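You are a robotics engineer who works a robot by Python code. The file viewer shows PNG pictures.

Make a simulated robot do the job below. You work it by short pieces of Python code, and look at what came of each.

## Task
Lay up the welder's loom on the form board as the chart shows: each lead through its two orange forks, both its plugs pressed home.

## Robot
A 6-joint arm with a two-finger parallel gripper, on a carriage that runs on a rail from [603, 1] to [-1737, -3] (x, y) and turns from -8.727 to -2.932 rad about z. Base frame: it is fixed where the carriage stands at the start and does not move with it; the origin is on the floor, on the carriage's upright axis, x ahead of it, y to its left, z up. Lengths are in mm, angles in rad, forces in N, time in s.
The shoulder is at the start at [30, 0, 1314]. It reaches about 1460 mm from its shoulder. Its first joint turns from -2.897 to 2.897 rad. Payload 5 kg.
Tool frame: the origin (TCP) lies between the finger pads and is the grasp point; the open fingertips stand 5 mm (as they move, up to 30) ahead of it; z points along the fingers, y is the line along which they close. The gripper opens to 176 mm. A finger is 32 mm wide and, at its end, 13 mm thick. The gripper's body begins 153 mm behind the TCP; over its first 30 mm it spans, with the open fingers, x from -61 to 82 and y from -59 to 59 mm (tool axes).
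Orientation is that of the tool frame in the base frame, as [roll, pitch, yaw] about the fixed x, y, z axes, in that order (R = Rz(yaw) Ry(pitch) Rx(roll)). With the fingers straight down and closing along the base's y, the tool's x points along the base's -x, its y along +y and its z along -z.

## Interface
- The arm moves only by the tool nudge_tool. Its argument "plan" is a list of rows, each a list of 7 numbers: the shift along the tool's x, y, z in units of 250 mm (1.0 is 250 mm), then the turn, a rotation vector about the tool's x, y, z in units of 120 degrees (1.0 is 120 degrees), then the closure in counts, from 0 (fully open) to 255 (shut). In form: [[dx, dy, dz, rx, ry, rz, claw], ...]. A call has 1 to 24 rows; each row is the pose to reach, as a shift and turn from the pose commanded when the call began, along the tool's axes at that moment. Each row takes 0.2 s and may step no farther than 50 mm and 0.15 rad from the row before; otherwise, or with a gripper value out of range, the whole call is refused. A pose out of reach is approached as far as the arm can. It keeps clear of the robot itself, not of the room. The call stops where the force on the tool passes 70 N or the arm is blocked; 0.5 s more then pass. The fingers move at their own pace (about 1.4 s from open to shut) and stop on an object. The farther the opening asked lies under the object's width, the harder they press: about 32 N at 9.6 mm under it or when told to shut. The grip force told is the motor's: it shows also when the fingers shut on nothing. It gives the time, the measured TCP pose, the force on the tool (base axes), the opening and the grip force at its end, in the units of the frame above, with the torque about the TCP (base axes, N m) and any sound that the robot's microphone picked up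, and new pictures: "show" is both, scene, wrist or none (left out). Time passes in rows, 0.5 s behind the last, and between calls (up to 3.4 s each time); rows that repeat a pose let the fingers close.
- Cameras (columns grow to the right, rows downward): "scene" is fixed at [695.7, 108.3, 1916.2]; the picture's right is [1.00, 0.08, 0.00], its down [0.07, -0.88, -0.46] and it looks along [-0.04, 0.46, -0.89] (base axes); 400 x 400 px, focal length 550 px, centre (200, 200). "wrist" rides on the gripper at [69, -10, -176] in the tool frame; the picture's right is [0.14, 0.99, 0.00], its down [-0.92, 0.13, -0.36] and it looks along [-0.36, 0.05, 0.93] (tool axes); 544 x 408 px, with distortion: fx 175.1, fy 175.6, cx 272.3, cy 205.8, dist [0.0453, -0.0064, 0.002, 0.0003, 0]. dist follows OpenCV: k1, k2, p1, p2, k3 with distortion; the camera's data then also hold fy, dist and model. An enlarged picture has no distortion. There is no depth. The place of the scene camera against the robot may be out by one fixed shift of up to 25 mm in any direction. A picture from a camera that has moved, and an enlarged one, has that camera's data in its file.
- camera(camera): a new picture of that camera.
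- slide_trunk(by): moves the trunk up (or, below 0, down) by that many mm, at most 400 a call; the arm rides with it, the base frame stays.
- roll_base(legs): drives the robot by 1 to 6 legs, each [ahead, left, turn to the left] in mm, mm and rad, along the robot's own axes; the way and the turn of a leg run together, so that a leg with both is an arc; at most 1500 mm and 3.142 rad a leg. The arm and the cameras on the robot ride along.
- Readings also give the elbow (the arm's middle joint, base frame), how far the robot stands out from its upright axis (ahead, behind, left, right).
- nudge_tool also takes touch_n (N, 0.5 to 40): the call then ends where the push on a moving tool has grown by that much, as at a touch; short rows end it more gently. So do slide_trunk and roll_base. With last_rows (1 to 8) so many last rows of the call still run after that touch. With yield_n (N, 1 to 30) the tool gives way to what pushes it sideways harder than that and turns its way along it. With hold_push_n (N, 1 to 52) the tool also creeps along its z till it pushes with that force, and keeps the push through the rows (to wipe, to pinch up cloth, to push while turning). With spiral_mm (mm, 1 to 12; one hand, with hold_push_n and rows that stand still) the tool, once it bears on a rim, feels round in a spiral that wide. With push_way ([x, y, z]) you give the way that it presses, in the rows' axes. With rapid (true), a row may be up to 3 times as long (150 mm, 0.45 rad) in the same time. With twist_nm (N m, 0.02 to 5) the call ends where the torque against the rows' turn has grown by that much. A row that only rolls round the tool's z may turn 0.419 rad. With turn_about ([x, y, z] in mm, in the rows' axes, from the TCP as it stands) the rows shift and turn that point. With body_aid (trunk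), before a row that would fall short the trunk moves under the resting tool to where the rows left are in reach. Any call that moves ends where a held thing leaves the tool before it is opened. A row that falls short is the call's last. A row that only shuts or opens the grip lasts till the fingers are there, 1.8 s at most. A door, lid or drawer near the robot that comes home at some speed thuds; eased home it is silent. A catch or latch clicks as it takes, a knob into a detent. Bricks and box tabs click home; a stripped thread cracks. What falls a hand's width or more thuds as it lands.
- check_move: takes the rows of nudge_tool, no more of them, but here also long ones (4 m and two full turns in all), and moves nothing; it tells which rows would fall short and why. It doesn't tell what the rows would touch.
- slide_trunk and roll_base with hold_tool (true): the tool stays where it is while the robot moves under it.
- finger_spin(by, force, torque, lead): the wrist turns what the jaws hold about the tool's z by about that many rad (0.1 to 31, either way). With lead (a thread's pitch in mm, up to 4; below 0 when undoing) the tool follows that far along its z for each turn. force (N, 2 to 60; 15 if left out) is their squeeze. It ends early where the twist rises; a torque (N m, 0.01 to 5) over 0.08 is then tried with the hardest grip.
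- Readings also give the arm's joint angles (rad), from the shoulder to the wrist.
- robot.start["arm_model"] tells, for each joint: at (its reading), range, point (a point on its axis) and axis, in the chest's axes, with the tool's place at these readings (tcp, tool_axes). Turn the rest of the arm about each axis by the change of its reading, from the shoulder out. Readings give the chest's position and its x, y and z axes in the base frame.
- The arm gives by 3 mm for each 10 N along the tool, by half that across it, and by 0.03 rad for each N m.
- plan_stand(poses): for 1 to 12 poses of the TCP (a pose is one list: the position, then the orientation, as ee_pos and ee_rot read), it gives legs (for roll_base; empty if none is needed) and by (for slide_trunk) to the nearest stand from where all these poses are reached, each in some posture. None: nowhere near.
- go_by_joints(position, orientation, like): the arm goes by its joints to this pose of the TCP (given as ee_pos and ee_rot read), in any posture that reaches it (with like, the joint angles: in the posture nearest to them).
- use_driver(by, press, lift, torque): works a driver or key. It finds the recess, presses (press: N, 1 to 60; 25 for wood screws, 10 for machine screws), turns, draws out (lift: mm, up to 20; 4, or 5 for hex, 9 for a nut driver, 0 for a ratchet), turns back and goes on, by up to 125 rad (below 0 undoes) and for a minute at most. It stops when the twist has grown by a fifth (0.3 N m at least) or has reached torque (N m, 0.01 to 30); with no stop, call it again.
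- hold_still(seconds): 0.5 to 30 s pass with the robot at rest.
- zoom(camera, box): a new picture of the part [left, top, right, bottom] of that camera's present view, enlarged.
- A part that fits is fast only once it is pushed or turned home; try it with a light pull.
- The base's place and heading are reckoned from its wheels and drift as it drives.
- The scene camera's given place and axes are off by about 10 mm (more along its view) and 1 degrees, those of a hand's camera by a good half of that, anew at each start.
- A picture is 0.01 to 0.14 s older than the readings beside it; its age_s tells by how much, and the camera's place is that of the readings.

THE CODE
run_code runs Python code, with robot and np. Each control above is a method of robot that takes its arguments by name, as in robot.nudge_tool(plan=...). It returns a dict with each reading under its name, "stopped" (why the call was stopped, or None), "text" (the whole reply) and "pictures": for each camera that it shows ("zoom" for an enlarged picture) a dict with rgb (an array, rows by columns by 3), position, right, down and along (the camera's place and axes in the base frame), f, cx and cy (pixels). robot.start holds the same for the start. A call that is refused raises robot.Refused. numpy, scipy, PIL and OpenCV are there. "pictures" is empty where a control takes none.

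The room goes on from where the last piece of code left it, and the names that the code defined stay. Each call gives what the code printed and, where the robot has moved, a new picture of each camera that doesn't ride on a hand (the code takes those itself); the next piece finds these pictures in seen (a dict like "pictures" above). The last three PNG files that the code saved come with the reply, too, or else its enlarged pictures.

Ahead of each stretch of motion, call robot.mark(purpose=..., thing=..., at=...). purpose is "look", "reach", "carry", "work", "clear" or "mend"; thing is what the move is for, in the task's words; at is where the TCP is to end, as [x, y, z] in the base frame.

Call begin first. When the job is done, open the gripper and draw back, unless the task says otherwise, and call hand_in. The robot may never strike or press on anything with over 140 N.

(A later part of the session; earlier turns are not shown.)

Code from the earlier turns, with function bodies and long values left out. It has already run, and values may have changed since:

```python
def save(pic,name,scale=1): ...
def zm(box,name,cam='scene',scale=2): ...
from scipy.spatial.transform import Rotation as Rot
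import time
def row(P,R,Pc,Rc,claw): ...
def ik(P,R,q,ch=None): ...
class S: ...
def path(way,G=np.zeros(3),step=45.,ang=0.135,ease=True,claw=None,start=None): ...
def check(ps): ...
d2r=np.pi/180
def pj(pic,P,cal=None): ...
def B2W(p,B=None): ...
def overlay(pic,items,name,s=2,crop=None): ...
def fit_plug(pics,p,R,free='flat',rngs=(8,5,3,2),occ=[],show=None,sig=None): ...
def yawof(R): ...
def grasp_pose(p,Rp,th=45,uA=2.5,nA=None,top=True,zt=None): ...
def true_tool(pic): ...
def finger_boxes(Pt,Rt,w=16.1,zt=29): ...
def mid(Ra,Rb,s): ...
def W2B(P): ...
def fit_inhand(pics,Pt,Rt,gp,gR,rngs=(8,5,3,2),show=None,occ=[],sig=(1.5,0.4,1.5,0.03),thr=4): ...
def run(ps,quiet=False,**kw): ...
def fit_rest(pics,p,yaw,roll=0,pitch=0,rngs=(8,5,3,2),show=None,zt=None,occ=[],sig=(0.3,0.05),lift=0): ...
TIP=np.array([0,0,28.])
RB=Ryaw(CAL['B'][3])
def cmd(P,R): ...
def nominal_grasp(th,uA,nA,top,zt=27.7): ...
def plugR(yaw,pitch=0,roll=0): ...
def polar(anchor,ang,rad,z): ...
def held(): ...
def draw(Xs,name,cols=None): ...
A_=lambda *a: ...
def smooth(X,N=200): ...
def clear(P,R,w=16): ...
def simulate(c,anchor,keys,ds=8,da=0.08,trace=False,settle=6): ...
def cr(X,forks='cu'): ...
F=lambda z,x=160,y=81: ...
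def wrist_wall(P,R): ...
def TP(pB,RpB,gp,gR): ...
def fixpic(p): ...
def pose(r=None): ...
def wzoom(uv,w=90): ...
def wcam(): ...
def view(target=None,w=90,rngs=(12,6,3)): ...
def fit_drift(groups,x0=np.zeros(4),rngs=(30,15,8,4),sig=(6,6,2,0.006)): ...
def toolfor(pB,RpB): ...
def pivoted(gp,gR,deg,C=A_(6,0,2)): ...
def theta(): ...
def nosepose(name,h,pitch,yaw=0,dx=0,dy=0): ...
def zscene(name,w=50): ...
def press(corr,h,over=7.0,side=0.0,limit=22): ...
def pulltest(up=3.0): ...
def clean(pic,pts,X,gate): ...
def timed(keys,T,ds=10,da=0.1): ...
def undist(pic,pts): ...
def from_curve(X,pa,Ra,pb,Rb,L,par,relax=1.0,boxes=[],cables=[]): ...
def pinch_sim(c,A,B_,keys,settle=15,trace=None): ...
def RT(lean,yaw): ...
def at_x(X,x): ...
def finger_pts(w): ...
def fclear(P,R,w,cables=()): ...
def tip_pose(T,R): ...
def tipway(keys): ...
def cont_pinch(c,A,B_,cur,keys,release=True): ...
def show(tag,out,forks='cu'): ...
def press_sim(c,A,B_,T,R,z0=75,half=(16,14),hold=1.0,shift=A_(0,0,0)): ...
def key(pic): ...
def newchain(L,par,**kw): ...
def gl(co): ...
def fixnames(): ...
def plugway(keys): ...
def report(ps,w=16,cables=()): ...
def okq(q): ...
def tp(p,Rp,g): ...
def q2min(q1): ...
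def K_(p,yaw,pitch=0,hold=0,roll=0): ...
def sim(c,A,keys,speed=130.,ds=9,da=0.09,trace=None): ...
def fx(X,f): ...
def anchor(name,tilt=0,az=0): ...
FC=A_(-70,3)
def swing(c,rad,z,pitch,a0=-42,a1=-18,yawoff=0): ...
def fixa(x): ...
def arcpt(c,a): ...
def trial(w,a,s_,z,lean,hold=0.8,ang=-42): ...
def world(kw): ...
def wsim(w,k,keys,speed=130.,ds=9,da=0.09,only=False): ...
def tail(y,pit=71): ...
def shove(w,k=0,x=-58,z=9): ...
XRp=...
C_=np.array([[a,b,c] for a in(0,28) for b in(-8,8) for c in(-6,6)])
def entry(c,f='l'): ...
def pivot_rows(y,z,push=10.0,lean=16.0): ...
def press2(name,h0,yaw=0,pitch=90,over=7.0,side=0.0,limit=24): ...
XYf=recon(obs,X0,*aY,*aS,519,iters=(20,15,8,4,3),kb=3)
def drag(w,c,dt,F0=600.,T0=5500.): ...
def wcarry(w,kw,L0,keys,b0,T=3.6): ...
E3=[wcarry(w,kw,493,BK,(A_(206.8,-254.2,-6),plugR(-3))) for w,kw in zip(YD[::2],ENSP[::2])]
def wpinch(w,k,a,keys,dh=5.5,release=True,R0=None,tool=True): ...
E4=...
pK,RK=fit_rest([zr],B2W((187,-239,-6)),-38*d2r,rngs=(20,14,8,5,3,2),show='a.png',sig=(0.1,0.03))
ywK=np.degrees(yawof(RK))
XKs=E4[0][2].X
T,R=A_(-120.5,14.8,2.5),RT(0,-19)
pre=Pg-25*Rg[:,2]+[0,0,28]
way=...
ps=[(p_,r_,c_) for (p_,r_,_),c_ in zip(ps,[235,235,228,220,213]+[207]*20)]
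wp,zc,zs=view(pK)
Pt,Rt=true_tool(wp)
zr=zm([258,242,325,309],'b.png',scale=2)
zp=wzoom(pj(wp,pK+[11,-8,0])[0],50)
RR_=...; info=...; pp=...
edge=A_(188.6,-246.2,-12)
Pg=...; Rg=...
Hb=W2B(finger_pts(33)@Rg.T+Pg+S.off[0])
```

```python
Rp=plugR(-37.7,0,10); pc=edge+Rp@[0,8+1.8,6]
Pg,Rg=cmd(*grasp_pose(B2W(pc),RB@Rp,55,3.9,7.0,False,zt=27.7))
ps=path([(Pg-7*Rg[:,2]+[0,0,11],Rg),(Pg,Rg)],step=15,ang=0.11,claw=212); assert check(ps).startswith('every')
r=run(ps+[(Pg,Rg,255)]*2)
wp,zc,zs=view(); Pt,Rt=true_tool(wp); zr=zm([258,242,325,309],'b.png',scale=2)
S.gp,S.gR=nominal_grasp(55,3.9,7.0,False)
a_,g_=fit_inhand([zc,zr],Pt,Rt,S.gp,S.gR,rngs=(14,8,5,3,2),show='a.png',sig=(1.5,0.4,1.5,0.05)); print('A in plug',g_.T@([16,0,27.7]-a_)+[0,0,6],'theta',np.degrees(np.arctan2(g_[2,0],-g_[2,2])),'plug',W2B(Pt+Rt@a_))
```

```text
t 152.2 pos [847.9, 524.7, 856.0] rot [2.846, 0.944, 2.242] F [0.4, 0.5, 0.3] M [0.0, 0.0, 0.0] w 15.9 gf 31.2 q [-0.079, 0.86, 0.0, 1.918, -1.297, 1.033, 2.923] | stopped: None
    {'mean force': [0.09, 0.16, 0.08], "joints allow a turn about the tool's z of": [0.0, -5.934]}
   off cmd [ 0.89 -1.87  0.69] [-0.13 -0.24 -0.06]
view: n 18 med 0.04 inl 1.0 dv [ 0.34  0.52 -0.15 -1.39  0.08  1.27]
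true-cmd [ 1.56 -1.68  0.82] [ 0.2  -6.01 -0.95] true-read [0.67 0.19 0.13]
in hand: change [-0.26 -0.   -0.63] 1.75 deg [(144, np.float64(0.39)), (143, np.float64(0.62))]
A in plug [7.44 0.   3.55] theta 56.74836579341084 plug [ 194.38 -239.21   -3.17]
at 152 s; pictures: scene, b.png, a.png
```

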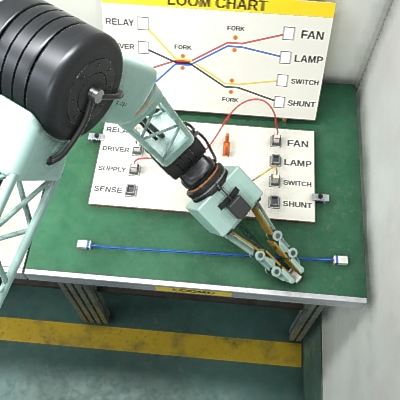

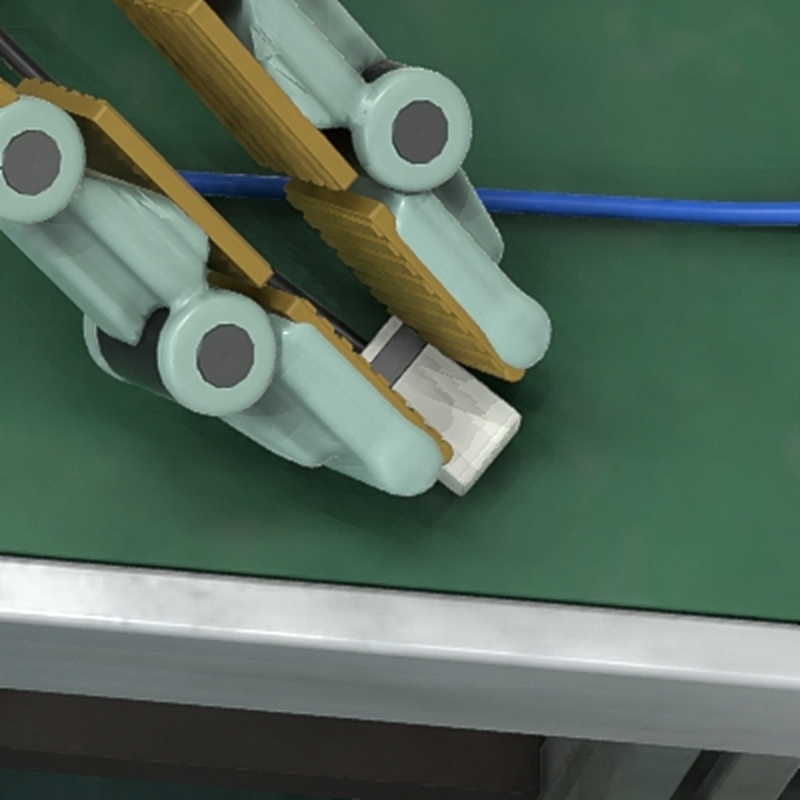

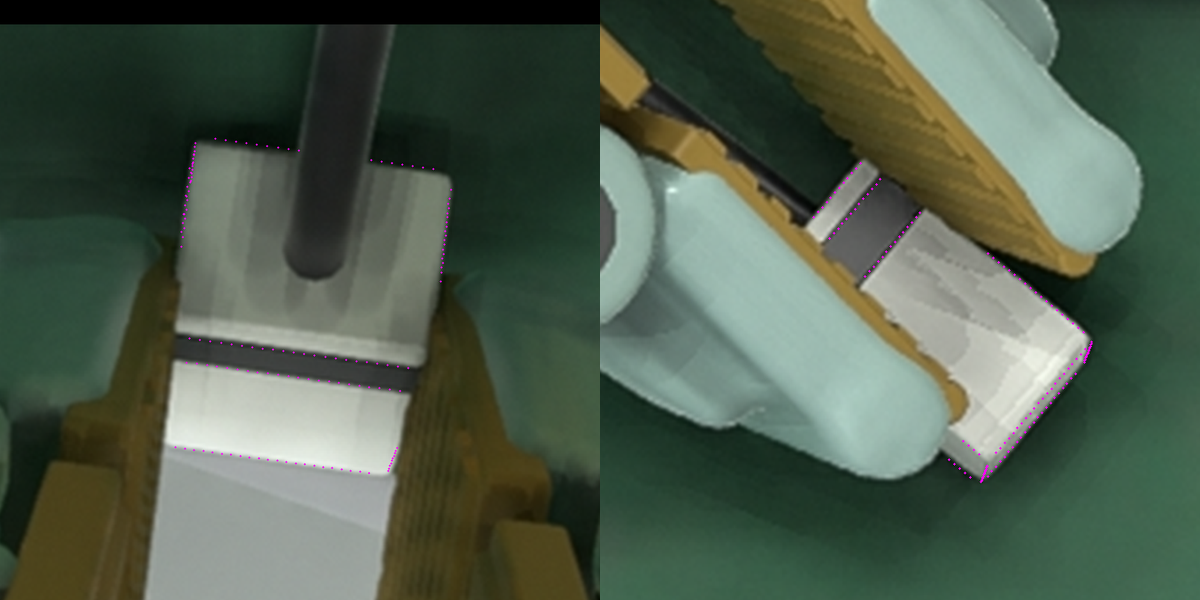

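```python
S.gp,S.gR=a_,g_; S.off=(A_(1.5,-1.3,0.8),np.eye(3)); t0=time.time()
keys=[(A_(-111,13,68),RT(0,-5),0.9),(A_(-116,14,37),RT(0,-8),0.6),(A_(-120.5,15,2.5),RT(0,-19),0.6),(A_(-120.5,15,2.5),RT(0,-19),1.8)]
E4=[wpinch(w,2,88,keys) for w in E3]
for w in E4: w[2].loose=False
upB=[K_((190,-234,28),-37,2,0,6),K_(polar(FC,-41,305,125),-35,0),K_(polar(FC,-33,272,218),-30,0),K_(polar(FC,-24,268,228),-24,0)]
UB=[wsim(w,2,[K_((194.4,-239.2,-3.2),-37.7,0,0.5,10)]+upB) for w in E4]
for w in UB: print([fx(X[2],'cl') for X,F in w[2].at])
ps=path(plugway([k[:2] for k in upB]),G=S.gp,step=34,ang=0.12); report(ps,16,[XYf]); print(time.time()-t0)
```

```text
['c[[6.8, 24.3]] l[[-29.8, 1.9]]', 'c[[7.5, 24.3]] l[[-25.6, 2.0]]', 'c[[7.5, 24.0]] l[[-23.8, 2.3]]', 'c[[-3.8, 22.7]] l[[-18.4, 56.4]]', 'c[[-4.1, 24.7]] l[[-0.7, 57.5]]']
['c[[7.1, 28.4]] l[[-25.8, 2.9]]', 'c[[7.4, 28.7]] l[[-25.0, 2.4]]', 'c[[7.5, 29.1]] l[[-25.5, 1.9]]', 'c[[-0.6, 24.5]] l[[-18.4, 47.7]]', 'c[[-1.2, 25.0]] l[[-0.2, 49.3]]']
[ 205. -248.   24.] 255 {'chart': 235, 'wall': 137, 'posts': 38, 'board': 58, 'table': 22} {'cab0': 17.1} [-0.08  1.9  -1.25  1.04  2.84]
[ 199. -240.   55.] 255 {'chart': 239, 'wall': 143, 'posts': 57, 'board': 88, 'table': 54} {'cab0': 36.0} [-0.09  1.88 -1.19  1.07  2.72]
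[ 188. -230.   84.] 255 {'chart': 242, 'wall': 153, 'posts': 81, 'board': 109, 'table': 83} {'cab0': 62.6} [-0.11  1.86 -1.15  1.11  2.64]
[ 178. -217.  113.] 255 {'chart': 243, 'wall': 164, 'posts': 107, 'board': 128, 'table': 111} {'cab0': 74.8} [-0.14  1.83 -1.11  1.16  2.56]
[ 173. -204.  142.] 255 {'chart': 241, 'wall': 168, 'posts': 134, 'board': 146, 'table': 141} {'cab0': 87.3} [-0.15  1.79 -1.08  1.2   2.48]
[ 173. -191.  172.] 255 {'chart': 250, 'wall': 169, 'posts': 165, 'board': 169, 'table': 171} {'cab0': 101.2} [-0.16  1.77 -1.08  1.22  2.43]
[ 172. -177.  202.] 255 {'chart': 257, 'wall': 170, 'posts': 194, 'board': 194, 'table': 200} {'cab0': 118.4} [-0.17  1.74 -1.07  1.23  2.38]
[ 172. -157.  227.] 255 {'chart': 256, 'wall': 170, 'posts': 219, 'board': 215, 'table': 226} {'cab0': 134.1} [-0.18  1.7  -1.06  1.25  2.32]
[ 183. -126.  237.] 255 {'chart': 248, 'wall': 161, 'posts': 227, 'board': 224, 'table': 236} {'cab0': 136.8} [-0.19  1.67 -1.1   1.22  2.27]
[ 190. -113.  239.] 255 {'chart': 242, 'wall': 155, 'posts': 228, 'board': 225, 'table': 237} {'cab0': 136.6} [-0.18  1.66 -1.11  1.2   2.25]
every row is in reach
19.83794641494751
at 152 s; pictures: scene
```

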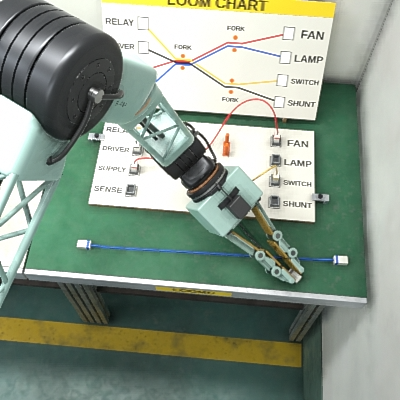

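```python
upB=[K_((190,-234,28),-37,2,0,6),K_(polar(FC,-41,303,130),-35,0),K_(polar(FC,-33,262,230),-30,0),K_(polar(FC,-24,258,240),-24,0)]
ps=path(plugway([k[:2] for k in upB]),G=S.gp,step=34,ang=0.12); assert check(ps).startswith('every')
robot.mark(purpose='carry',thing='black lead over the lower fork',at=[float(v) for v in ps[-1][0]])
r=run(ps)
s4=zm([110,70,310,270],'b.png',scale=2.5); wp=wcam(); save(wp,'w.png',2)
UB=[wsim(w,2,[K_((194.4,-239.2,-3.2),-37.7,0,0.5,10)]+upB) for w in E4]; print([fx(w[2].X,'cl') for w in UB])
overlay(s4,[(pj(s4,B2W(smooth(w[2].X))),col) for w,col in zip(UB,[(255,0,255),(0,255,255)])],'a.png',3)
```

```text
t 154.7 pos [821.1, 663.2, 1096.5] rot [3.136, 0.994, 2.72] F [0.8, -0.5, -0.3] M [0.03, -0.03, 0.04] w 15.9 gf 31.7 q [-0.194, 0.658, 0.0, 1.655, -1.107, 1.216, 2.241] | stopped: None
    {"joints allow a turn about the tool's z of": [0.698, -5.236]}
   off cmd [ 1.48 -2.82 -2.23] [ 0.08 -0.26  0.04]
['c[[-4.2, 25.8]] l[[-0.9, 67.2]]', 'c[[-2.1, 25.6]] l[[-1.5, 58.4]]']
at 155 s; pictures: scene, b.png, w.png, a.png
```

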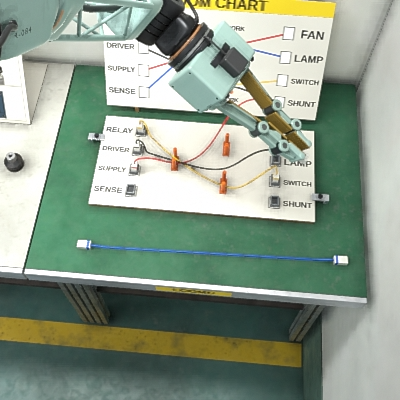

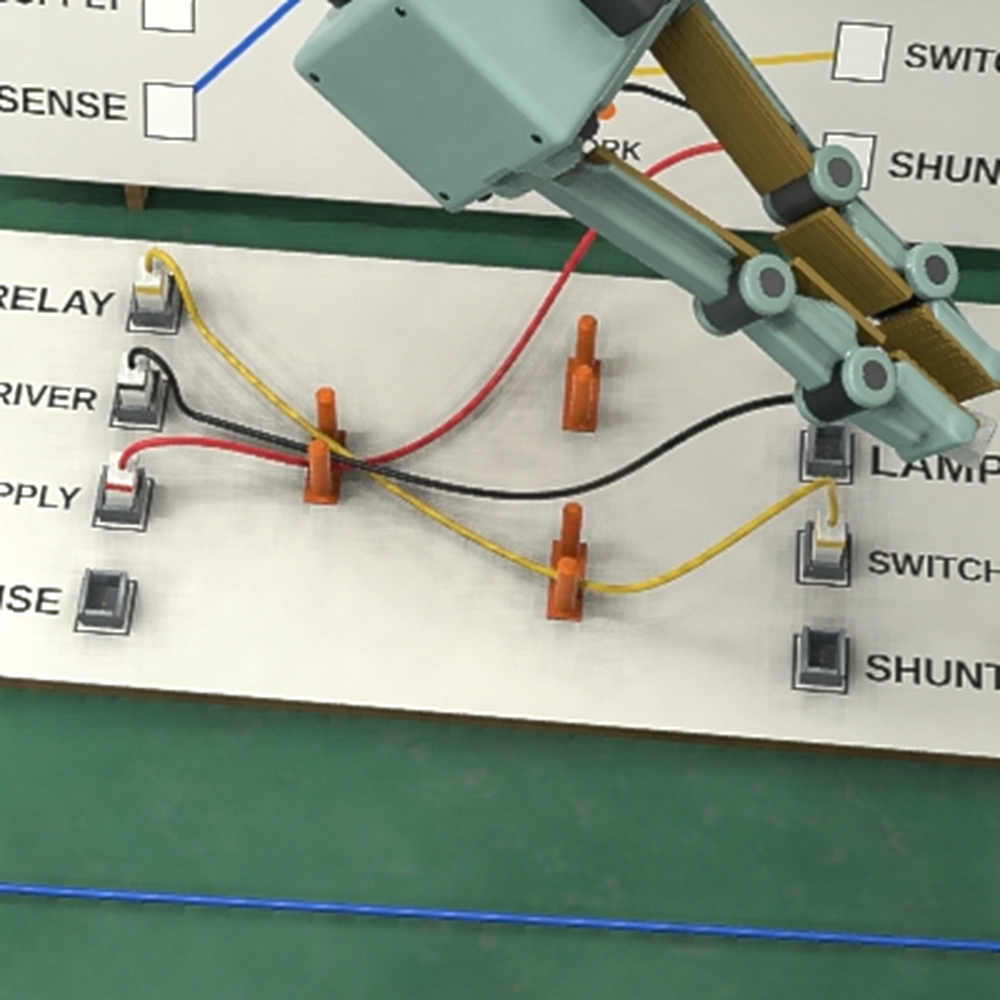

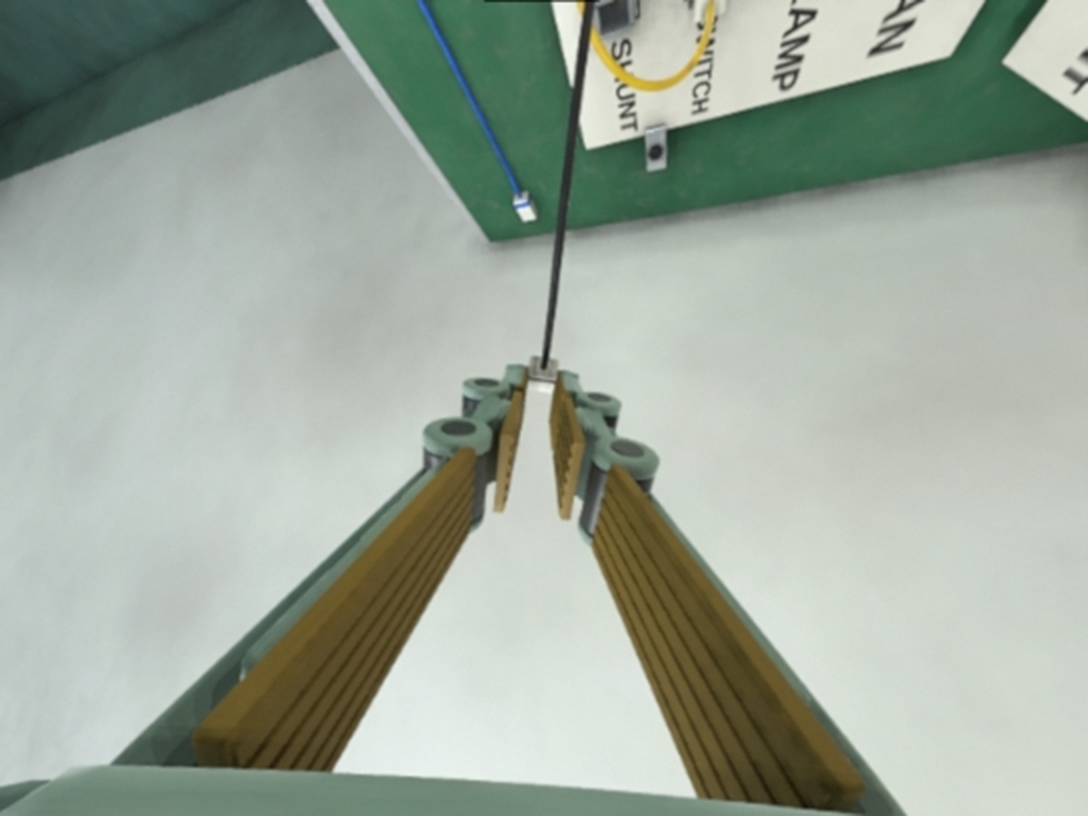

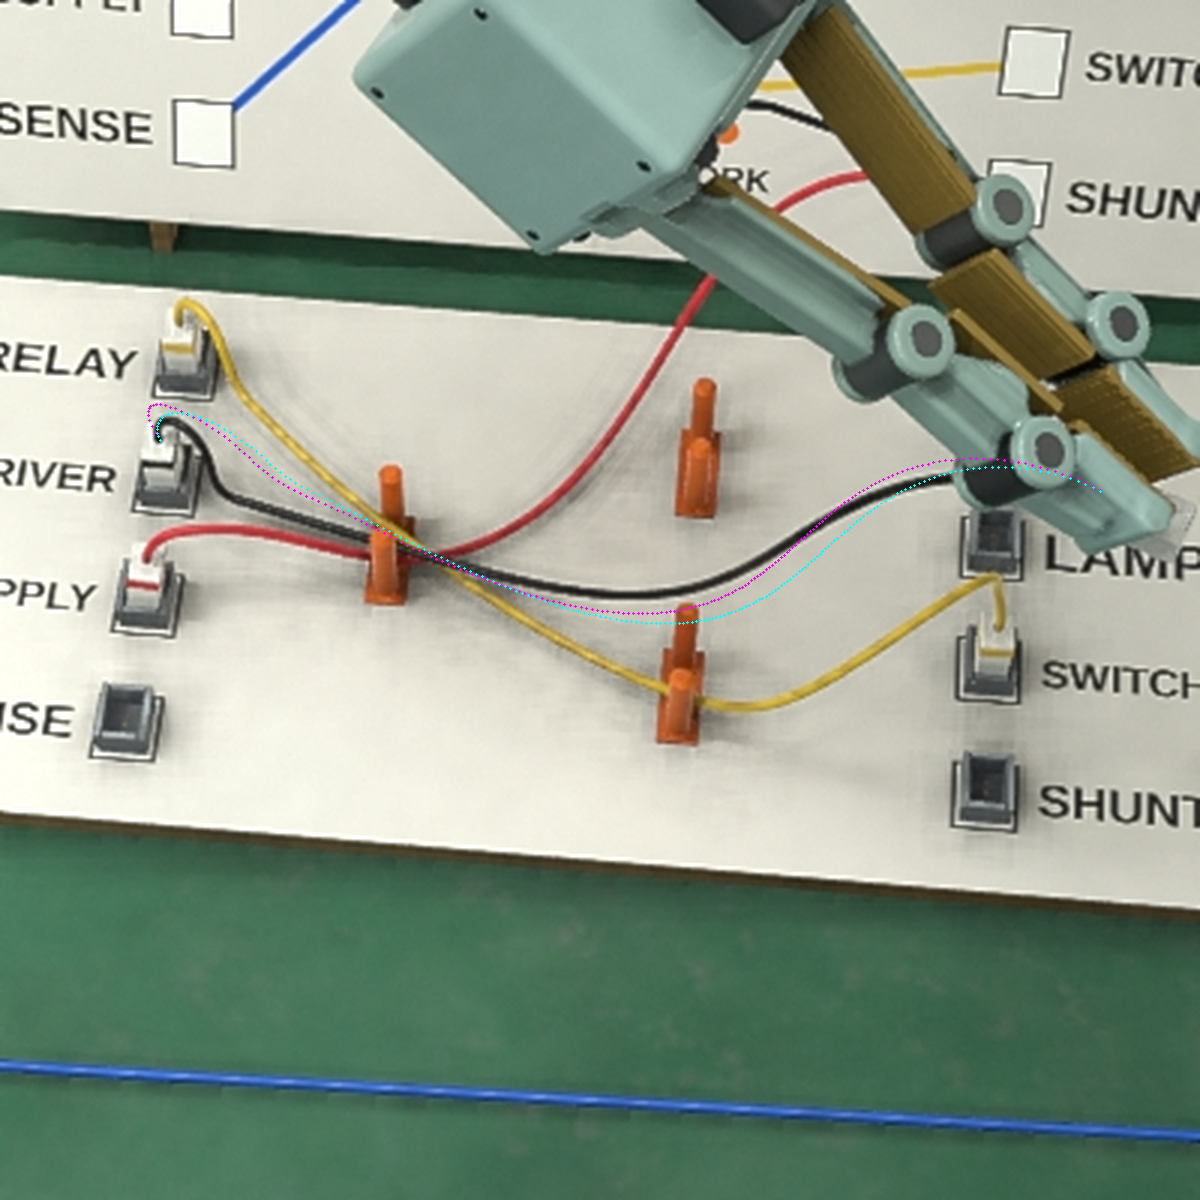

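```python
t0=time.time()
for ang in (-27,-30):
    dnB=[K_(polar(FC,ang,282,182),ang,3),K_(polar(FC,ang-2,300,125),ang,12),K_(polar(FC,-28,300,88),-18,36),K_((180,-104,68),-4,58),K_((131,-81,45),0,72)]
    DB=[wsim(w,2,dnB) for w in UB]
    for o in DB: print(ang,entry(o[2]),[fx(X[2],'l') for X,F in o[2].at],fx(o[2].X,'c'),'yellow',fx(o[1].X,'l'))
ps=path(plugway([k[:2] for k in dnB]),G=S.gp,step=28,ang=0.12); report(ps,16,[XYf]); print([wrist_wall(p_,r_)[0] for p_,r_,c_ in ps],time.time()-t0)
draw([c.X for c in DB[0]],'a.png',['red','gold','black'])
```

```text
-27 (3, (0.4, 41.3)) ['l[[-0.1, 18.8]]', 'l[[6.3, 2.0]]', 'l[[1.6, 8.3]]', 'l[[-3.0, 14.6]]', 'l[[-1.6, 13.9]]'] c[[1.0, 23.0]] yellow l[[-6.7, 12.9]]
-27 (2, (-0.5, 38.7)) ['l[[0.1, 13.5]]', 'l[[4.1, 1.8]]', 'l[[2.0, 5.1]]', 'l[[-2.0, 13.7]]', 'l[[-1.9, 13.9]]'] c[[-0.4, 25.1]] yellow l[[-6.2, 12.3]]
-30 (3, (-2.0, 41.9)) ['l[[-4.7, 20.1]]', 'l[[7.1, 3.0]]', 'l[[3.9, 6.6]]', 'l[[-3.1, 14.8]]', 'l[[-1.4, 13.8]]'] c[[1.1, 23.0]] yellow l[[-6.7, 12.9]]
-30 (2, (-2.5, 39.2)) ['l[[-2.4, 14.5]]', 'l[[3.9, 2.0]]', 'l[[1.9, 4.5]]', 'l[[-2.3, 13.9]]', 'l[[-1.9, 13.9]]'] c[[-0.4, 25.1]] yellow l[[-6.2, 12.3]]
[ 182. -118.  239.] 255 {'chart': 245, 'wall': 162, 'posts': 226, 'board': 225, 'table': 237} {'cab0': 135.4} [-0.19  1.66 -1.09  1.21  2.25]
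[ 185. -134.  216.] 255 {'chart': 244, 'wall': 158, 'posts': 212, 'board': 203, 'table': 215} {'cab0': 122.3} [-0.17  1.67 -1.07  1.2   2.28]
[ 189. -147.  191.] 255 {'chart': 239, 'wall': 153, 'posts': 193, 'board': 179, 'table': 190} {'cab0': 105.1} [-0.15  1.68 -1.04  1.19  2.3 ]
[ 194. -157.  165.] 255 {'chart': 245, 'wall': 148, 'posts': 179, 'board': 155, 'table': 165} {'cab0': 90.9} [-0.12  1.7  -1.02  1.12  2.3 ]
[ 199. -164.  138.] 255 {'chart': 250, 'wall': 142, 'posts': 166, 'board': 131, 'table': 139} {'cab0': 80.1} [-0.09  1.72 -0.99  1.04  2.28]
[ 204. -164.  121.] 255 {'chart': 261, 'wall': 137, 'posts': 170, 'board': 114, 'table': 122} {'cab0': 75.4} [-0.05  1.73 -0.92  0.94  2.17]
[ 208. -159.  108.] 255 {'chart': 267, 'wall': 132, 'posts': 171, 'board': 103, 'table': 111} {'cab0': 72.8} [-0.01  1.73 -0.83  0.85  2.03]
[ 212. -153.   98.] 255 {'chart': 273, 'wall': 129, 'posts': 169, 'board': 93, 'table': 102} {'cab0': 70.8} [ 0.03  1.72 -0.71  0.78  1.86]
[ 213. -145.   89.] 255 {'chart': 268, 'wall': 122, 'posts': 167, 'board': 84, 'table': 95} {'cab0': 68.8} [ 0.07  1.7  -0.56  0.73  1.66]
[ 213. -138.   81.] 255 {'chart': 261, 'wall': 101, 'posts': 164, 'board': 77, 'table': 88} {'cab0': 64.7} [ 0.11  1.66 -0.4   0.73  1.44]
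[ 210. -128.   75.] 255 {'chart': 252, 'wall': 83, 'posts': 159, 'board': 71, 'table': 83} {'cab0': 58.5} [ 0.13  1.61 -0.24  0.77  1.23]
[ 205. -117.   68.] 255 {'chart': 243, 'wall': 68, 'posts': 150, 'board': 67, 'table': 79} {'cab0': 50.5} [ 0.16  1.55 -0.1   0.82  1.04]
[ 198. -106.   61.] 255 {'chart': 232, 'wall': 55, 'posts': 139, 'board': 60, 'table': 72} {'cab0': 40.7} [0.18 1.5  0.01 0.89 0.88]
[183. -95.  50.] 255 {'chart': 220, 'wall': 45, 'posts': 120, 'board': 48, 'table': 60} {'cab0': 24.3} [0.19 1.43 0.11 0.99 0.78]
[158. -85.  38.] 255 {'chart': 204, 'wall': 49, 'posts': 93, 'board': 34, 'table': 46} {'cab0': 3.0} [0.19 1.4  0.18 1.07 0.71]
[146. -81.  33.] 255 {'chart': 198, 'wall': 47, 'posts': 82, 'board': 28, 'table': 40} {'cab0': 2.3} [0.19 1.38 0.21 1.1  0.68]
every row is in reach
[382, 369, 355, 338, 319, 294, 268, 240, 210, 179, 147, 117, 89, 65, 55, 52] 20.257844924926758
at 155 s; pictures: scene, a.png
```

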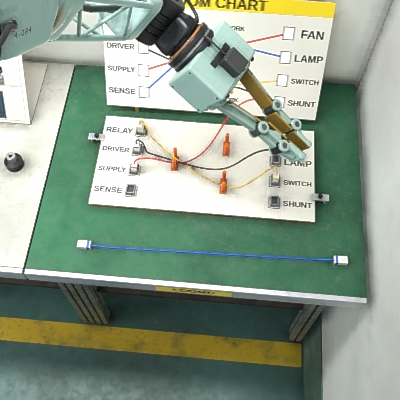

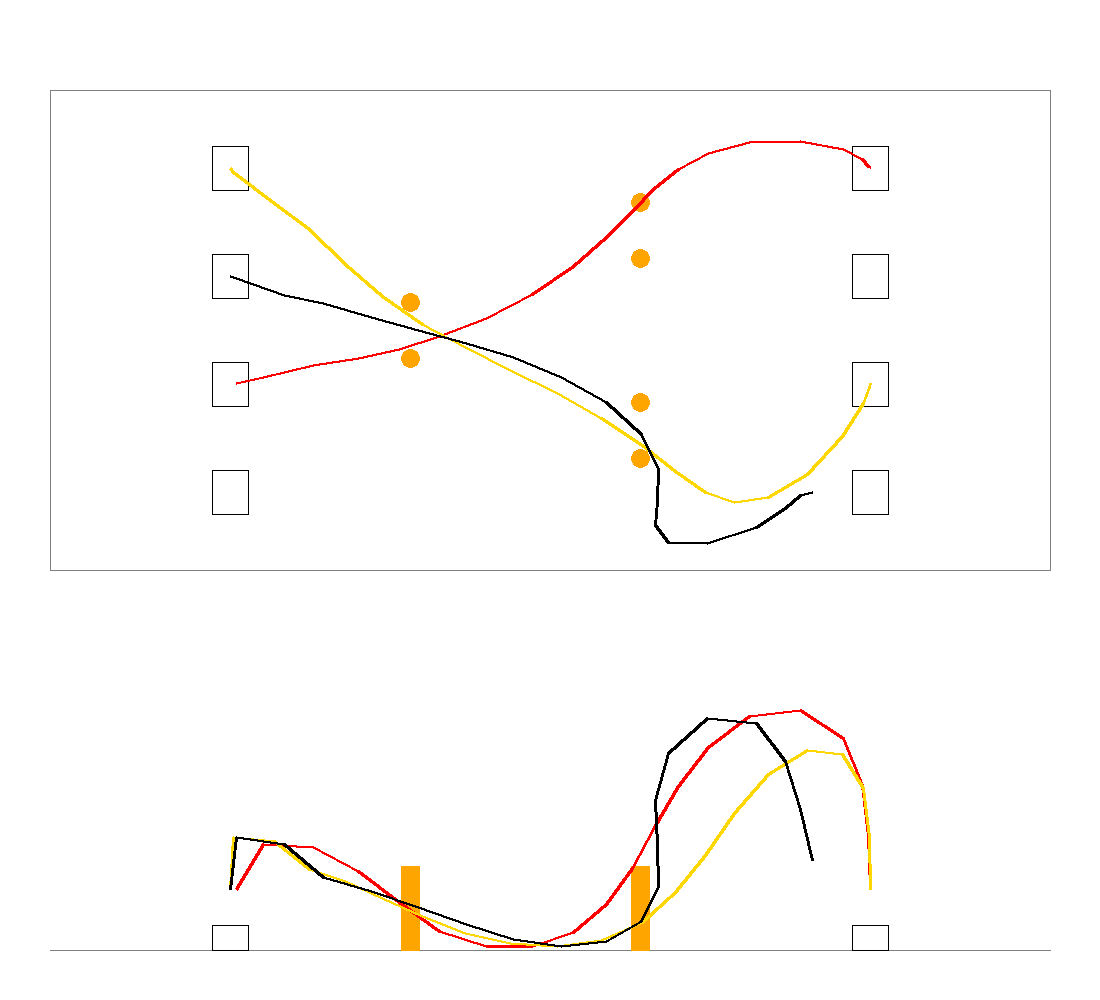

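```python
dnB[-1]=K_((131,-85,45),0,72); dnB[-2]=K_((180,-106,68),-4,58)
psA=path(plugway([k[:2] for k in dnB]),G=S.gp,step=28,ang=0.12); assert check(psA).startswith('every')
robot.mark(purpose='carry',thing='black lead down into the lower fork',at=[float(v) for v in psA[4][0]])
r=run(psA[:5]); s5=zm([150,125,290,235],'b.png',scale=2.5); print(held()[0])
```

```text
t 156.4 pos [842.1, 610.2, 990.1] rot [3.138, 0.801, 2.617] F [-0.1, -0.7, 0.4] M [0.01, 0.03, -0.01] w 15.9 gf 31.5 q [-0.091, 0.7, 0.0, 1.723, -0.984, 1.042, 2.272] | stopped: None
    {"joints allow a turn about the tool's z of": [0.698, -5.236]}
   off cmd [ 0.38 -0.67 -0.44] [0.24 0.13 0.01]
[ 181.62 -154.    131.17]
at 156 s; pictures: scene, b.png
```

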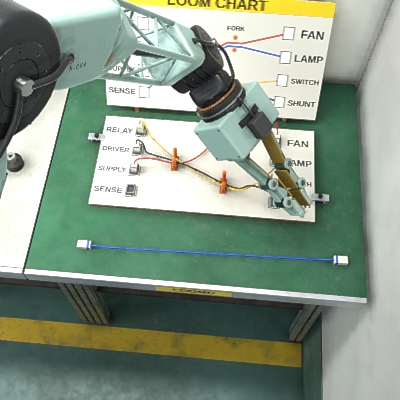

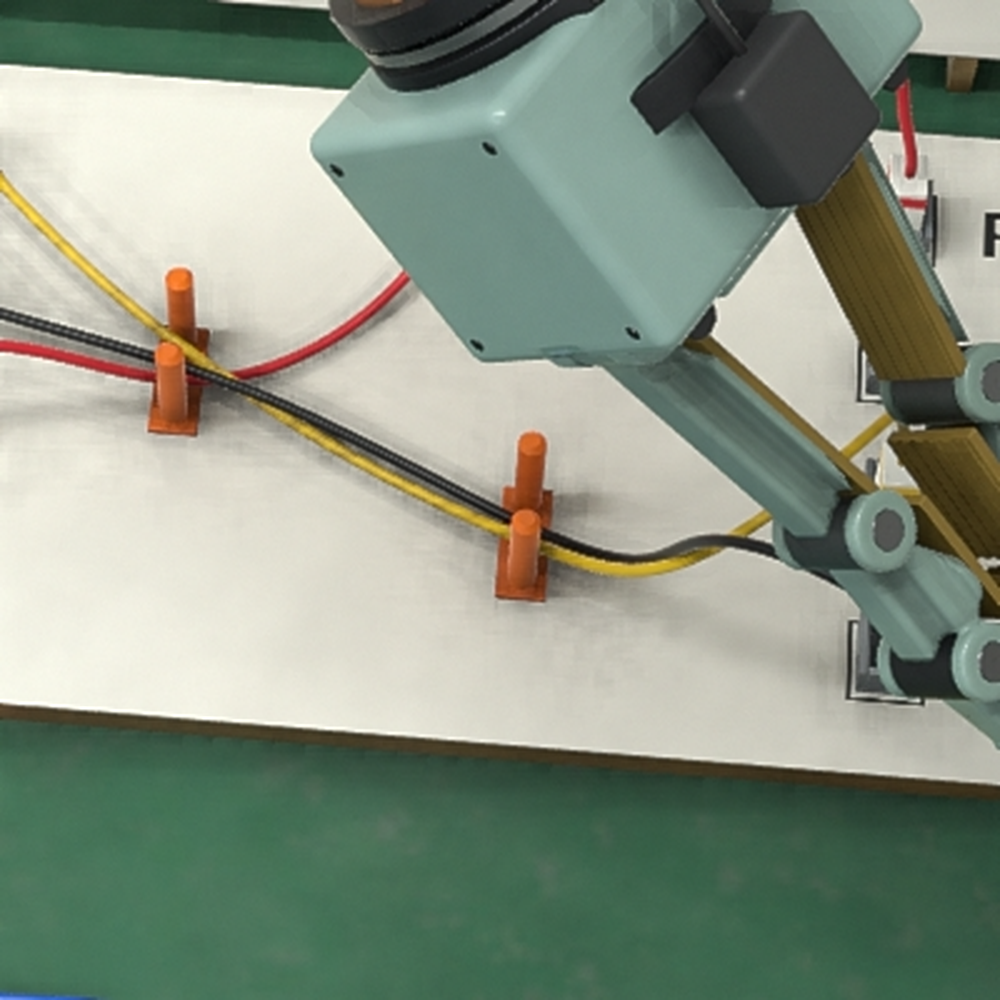

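```python
robot.mark(purpose='carry',thing='right plug of the black lead to the SHUNT socket',at=[float(v) for v in psA[-1][0]])
r=run(psA[5:])
wp,zc,zs=view(rngs=(16,8,3)); Pt,Rt=true_tool(wp); sz=zscene('SHUNT',66)
a_,g_=fit_inhand([zc,sz],Pt,Rt,S.gp,S.gR,sig=(1.5,0.4,1.5,0.02),show='a.png'); print('A in plug',g_.T@([16,0,27.7]-a_)+[0,0,6],'plug',W2B(Pt+Rt@a_))
save(wp,'w.png',2); s6=zm([190,130,330,270],'b.png',scale=2.5)
```

```text
t 159.0 pos [817.2, 679.8, 892.3] rot [3.141, -0.265, -3.138] F [0.7, -0.6, 0.0] M [0.05, -0.01, -0.03] w 15.9 gf 31.5 q [0.197, 0.853, 0.0, 1.386, 0.213, 1.098, 0.677] | stopped: None
    {"joints allow a turn about the tool's z of": [2.269, -3.665]}
   off cmd [ 3.26 -0.33  0.01] [ 0.03 -0.07  0.12]
view: n 265 med 0.16 inl 0.9 dv [ 0.01 -0.82  0.55 -0.32 -0.14 -0.26]
true-cmd [ 1.99 -0.7  -0.51] [ 2.95 -2.33  0.67] true-read [-1.26 -0.37 -0.51]
in hand: change [ 0.25  0.13 -0.46] -0.39 deg [(153, np.float64(0.31)), (111, np.float64(0.64))]
A in plug [ 7.94 -0.12  3.45] plug [131.41 -84.24  44.15]
at 159 s; pictures: scene, a.png, w.png, b.png
```

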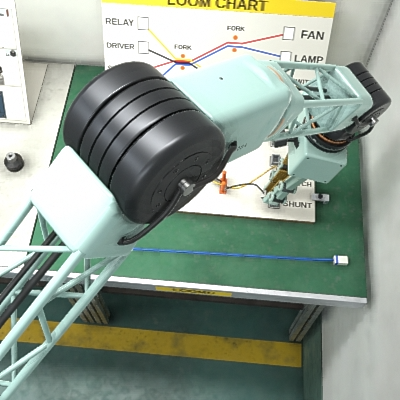

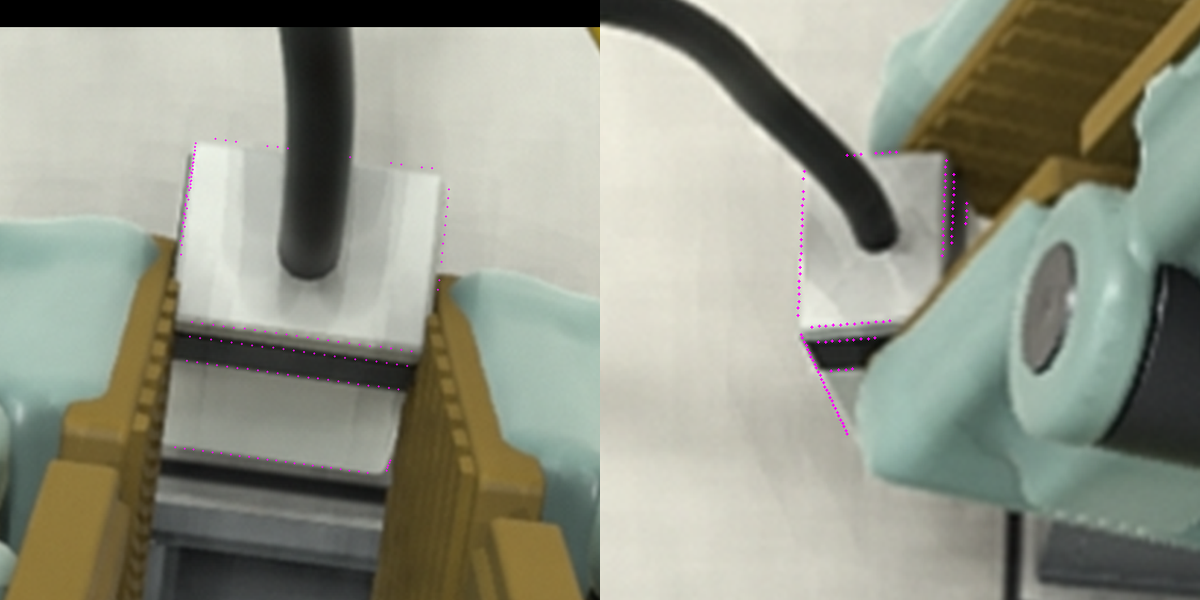

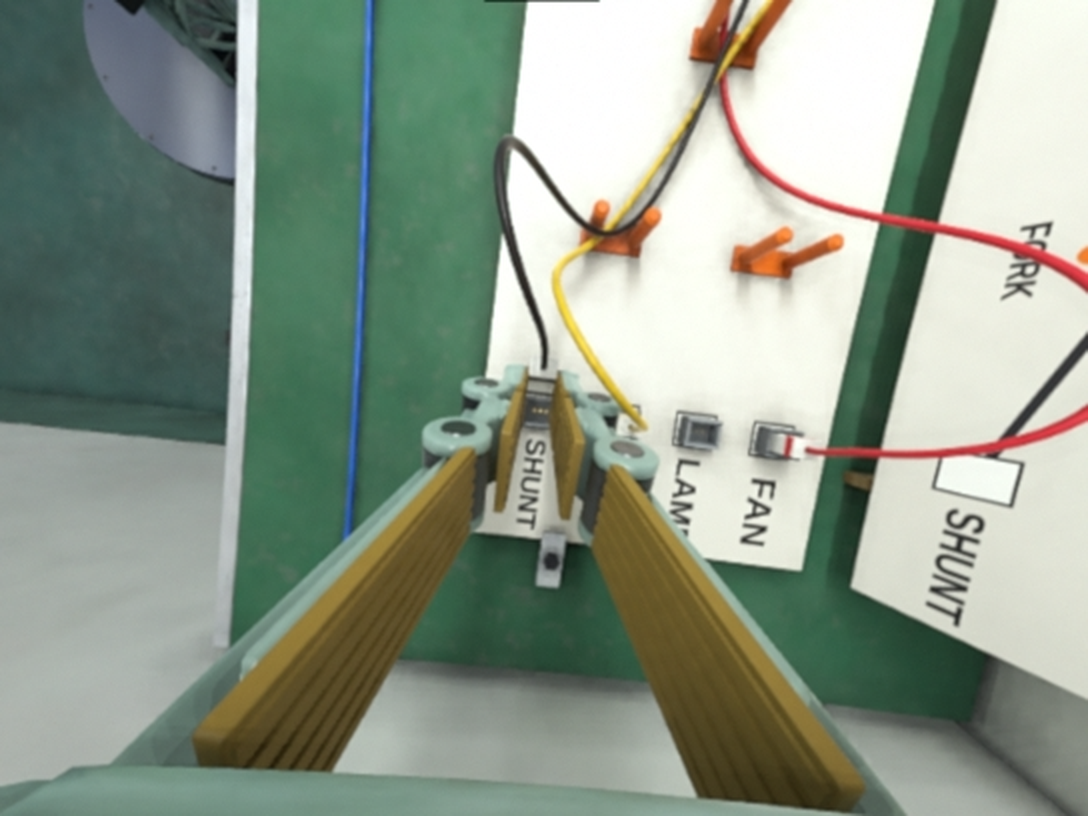

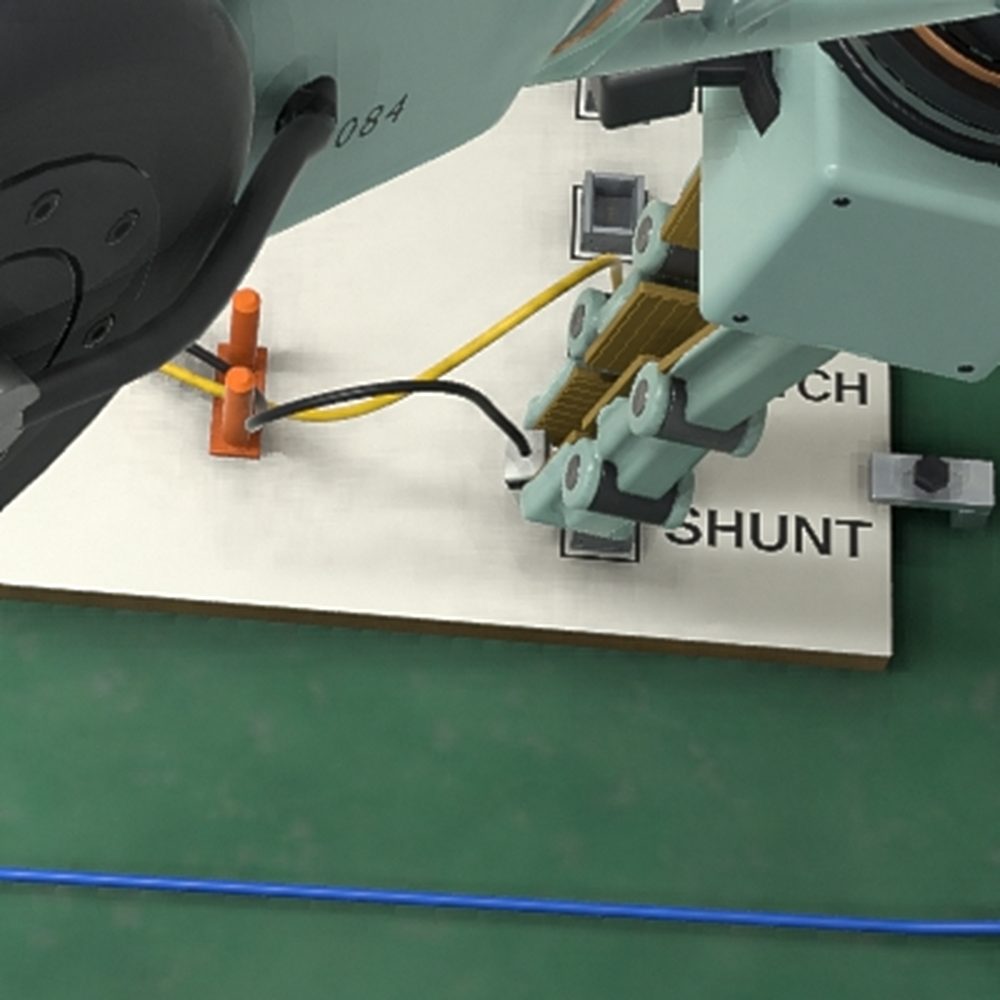

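```python
import inspect, linecache
fixnames()
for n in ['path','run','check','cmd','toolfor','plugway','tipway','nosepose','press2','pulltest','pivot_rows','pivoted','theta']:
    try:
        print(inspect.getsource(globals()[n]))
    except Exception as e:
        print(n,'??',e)
print(S.__dict__)
print(a_,g_,Pt,Rt)
```

```text
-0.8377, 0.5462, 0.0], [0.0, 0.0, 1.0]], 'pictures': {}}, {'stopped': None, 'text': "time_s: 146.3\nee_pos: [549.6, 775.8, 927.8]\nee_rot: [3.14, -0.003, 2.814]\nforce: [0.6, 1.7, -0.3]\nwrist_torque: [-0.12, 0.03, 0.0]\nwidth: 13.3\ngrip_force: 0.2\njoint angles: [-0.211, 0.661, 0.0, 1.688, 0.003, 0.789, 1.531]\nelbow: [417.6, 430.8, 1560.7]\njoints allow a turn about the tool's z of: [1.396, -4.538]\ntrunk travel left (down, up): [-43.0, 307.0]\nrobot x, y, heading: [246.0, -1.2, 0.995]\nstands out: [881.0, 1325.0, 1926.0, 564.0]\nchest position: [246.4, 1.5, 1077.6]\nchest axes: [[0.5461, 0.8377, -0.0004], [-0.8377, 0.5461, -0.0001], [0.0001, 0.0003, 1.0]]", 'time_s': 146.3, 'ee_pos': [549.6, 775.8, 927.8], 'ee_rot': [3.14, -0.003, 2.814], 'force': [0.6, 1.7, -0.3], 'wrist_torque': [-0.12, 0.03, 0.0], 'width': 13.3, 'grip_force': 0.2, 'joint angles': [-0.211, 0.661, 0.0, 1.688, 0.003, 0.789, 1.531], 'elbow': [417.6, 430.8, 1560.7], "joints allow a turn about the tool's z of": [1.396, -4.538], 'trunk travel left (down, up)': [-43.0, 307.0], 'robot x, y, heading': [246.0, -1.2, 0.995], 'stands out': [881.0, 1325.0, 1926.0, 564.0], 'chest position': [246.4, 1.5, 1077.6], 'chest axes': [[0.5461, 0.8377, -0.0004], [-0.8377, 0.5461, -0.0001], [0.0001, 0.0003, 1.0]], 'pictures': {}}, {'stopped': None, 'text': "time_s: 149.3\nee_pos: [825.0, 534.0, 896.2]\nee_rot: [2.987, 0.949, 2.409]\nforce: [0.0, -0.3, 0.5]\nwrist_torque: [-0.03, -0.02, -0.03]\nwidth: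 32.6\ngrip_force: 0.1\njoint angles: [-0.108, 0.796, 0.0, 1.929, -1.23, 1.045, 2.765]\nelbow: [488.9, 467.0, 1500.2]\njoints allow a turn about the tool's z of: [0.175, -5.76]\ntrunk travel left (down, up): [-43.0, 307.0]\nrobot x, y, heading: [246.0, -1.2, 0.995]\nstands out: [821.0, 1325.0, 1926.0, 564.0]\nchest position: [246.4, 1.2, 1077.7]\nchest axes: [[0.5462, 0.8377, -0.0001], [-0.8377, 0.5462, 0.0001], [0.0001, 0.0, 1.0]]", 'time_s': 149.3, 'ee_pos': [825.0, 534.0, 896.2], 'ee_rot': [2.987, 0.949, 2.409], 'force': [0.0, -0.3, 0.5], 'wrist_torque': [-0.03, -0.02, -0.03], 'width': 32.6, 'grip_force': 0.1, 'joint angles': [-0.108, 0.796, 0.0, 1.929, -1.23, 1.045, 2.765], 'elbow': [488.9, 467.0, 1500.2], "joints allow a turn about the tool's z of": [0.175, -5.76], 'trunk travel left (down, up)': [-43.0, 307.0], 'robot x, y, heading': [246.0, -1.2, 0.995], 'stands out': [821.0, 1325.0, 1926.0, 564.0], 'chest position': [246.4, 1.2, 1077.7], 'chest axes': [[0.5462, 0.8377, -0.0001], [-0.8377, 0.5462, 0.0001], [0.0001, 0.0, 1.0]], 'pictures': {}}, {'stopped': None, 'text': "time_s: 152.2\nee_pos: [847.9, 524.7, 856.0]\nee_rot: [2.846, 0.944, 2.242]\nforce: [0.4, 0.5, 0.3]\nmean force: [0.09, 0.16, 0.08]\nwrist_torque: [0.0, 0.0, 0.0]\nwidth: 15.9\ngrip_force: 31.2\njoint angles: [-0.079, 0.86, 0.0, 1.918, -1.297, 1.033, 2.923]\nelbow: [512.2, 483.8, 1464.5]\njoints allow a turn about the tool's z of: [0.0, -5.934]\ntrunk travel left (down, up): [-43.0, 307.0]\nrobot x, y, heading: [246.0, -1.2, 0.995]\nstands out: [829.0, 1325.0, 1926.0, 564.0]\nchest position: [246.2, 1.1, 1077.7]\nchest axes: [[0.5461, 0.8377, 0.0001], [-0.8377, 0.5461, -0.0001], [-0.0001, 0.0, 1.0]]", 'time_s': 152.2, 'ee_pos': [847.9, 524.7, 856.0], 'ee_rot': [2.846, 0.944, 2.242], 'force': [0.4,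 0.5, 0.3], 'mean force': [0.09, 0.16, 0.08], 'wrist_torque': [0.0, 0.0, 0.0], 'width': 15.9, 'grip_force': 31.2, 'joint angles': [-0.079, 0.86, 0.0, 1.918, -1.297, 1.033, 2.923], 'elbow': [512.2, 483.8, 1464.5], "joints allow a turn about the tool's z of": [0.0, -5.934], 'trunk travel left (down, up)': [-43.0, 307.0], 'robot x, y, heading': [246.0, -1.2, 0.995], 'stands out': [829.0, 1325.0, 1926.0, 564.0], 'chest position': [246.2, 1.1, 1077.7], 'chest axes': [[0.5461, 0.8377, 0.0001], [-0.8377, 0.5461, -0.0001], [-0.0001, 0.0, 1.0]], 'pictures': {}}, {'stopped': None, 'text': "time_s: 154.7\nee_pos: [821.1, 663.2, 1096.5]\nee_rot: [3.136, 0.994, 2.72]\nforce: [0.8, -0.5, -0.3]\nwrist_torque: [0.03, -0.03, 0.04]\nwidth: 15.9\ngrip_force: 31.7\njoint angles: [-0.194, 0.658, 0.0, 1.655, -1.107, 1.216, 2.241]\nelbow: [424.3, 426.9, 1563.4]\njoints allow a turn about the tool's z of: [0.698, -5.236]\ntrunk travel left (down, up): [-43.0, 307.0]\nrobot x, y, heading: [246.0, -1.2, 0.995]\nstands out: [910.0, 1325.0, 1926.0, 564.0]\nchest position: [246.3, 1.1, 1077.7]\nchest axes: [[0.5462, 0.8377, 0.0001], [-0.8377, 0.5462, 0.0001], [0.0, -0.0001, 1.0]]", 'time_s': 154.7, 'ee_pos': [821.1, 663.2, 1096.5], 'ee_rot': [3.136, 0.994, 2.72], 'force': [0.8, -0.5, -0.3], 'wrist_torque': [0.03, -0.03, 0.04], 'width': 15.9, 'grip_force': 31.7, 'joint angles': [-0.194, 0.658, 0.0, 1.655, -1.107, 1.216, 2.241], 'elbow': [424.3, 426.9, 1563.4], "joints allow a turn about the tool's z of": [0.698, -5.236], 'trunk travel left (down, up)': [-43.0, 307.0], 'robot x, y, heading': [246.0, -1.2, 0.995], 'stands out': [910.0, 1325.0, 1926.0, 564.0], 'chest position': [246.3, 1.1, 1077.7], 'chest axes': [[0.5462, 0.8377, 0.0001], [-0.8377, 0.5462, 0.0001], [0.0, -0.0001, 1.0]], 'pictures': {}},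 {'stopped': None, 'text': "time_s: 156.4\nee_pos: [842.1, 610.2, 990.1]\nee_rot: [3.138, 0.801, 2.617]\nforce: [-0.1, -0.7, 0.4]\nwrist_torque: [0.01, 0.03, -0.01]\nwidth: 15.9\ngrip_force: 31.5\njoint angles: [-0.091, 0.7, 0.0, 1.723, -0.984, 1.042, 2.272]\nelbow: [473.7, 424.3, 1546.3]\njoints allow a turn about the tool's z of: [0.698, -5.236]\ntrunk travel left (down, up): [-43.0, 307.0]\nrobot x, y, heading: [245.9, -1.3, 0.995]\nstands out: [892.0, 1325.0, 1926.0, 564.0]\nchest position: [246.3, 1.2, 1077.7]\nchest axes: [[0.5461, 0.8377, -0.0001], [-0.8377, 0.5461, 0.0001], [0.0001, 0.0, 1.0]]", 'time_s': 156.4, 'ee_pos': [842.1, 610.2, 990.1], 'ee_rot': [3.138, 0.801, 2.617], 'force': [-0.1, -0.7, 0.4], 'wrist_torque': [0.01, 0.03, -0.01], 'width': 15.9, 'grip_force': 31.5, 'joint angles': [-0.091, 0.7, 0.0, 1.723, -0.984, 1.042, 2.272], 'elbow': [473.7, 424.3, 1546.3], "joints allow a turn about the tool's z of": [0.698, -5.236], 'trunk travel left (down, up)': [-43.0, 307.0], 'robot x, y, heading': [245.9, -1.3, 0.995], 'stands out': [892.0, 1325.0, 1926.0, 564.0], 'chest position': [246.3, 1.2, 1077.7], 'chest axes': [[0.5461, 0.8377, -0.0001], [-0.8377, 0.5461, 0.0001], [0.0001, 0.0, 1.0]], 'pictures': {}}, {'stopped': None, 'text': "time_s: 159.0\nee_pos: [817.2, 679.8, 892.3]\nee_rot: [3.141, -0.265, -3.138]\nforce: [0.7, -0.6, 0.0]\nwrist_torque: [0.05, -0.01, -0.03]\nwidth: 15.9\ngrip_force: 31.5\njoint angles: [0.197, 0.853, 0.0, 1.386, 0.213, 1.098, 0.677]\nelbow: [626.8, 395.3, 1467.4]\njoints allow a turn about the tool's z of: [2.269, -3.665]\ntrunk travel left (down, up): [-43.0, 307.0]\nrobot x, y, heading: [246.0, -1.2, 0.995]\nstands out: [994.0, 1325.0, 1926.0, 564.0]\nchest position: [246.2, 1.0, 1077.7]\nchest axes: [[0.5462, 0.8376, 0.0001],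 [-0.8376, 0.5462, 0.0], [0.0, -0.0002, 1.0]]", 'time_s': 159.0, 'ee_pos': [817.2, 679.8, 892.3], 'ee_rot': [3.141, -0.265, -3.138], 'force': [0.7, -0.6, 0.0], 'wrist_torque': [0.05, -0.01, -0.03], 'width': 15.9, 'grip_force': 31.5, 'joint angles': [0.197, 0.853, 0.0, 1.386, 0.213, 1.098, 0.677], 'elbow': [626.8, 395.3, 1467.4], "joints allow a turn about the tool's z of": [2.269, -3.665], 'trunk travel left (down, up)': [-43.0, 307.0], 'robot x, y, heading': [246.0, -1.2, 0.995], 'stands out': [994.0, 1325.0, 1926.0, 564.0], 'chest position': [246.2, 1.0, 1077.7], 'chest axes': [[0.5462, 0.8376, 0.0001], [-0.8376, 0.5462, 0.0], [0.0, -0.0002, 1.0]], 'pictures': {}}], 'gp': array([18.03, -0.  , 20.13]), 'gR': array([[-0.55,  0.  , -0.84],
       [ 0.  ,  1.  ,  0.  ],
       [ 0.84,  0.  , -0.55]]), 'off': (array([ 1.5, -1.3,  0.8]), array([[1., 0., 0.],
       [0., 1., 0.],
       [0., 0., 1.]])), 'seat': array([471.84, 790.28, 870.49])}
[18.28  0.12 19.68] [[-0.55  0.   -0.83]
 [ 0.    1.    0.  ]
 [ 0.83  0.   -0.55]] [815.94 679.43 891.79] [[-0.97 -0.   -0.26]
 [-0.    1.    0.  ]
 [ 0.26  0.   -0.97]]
at 159 s; pictures: none, as the robot has not moved
```

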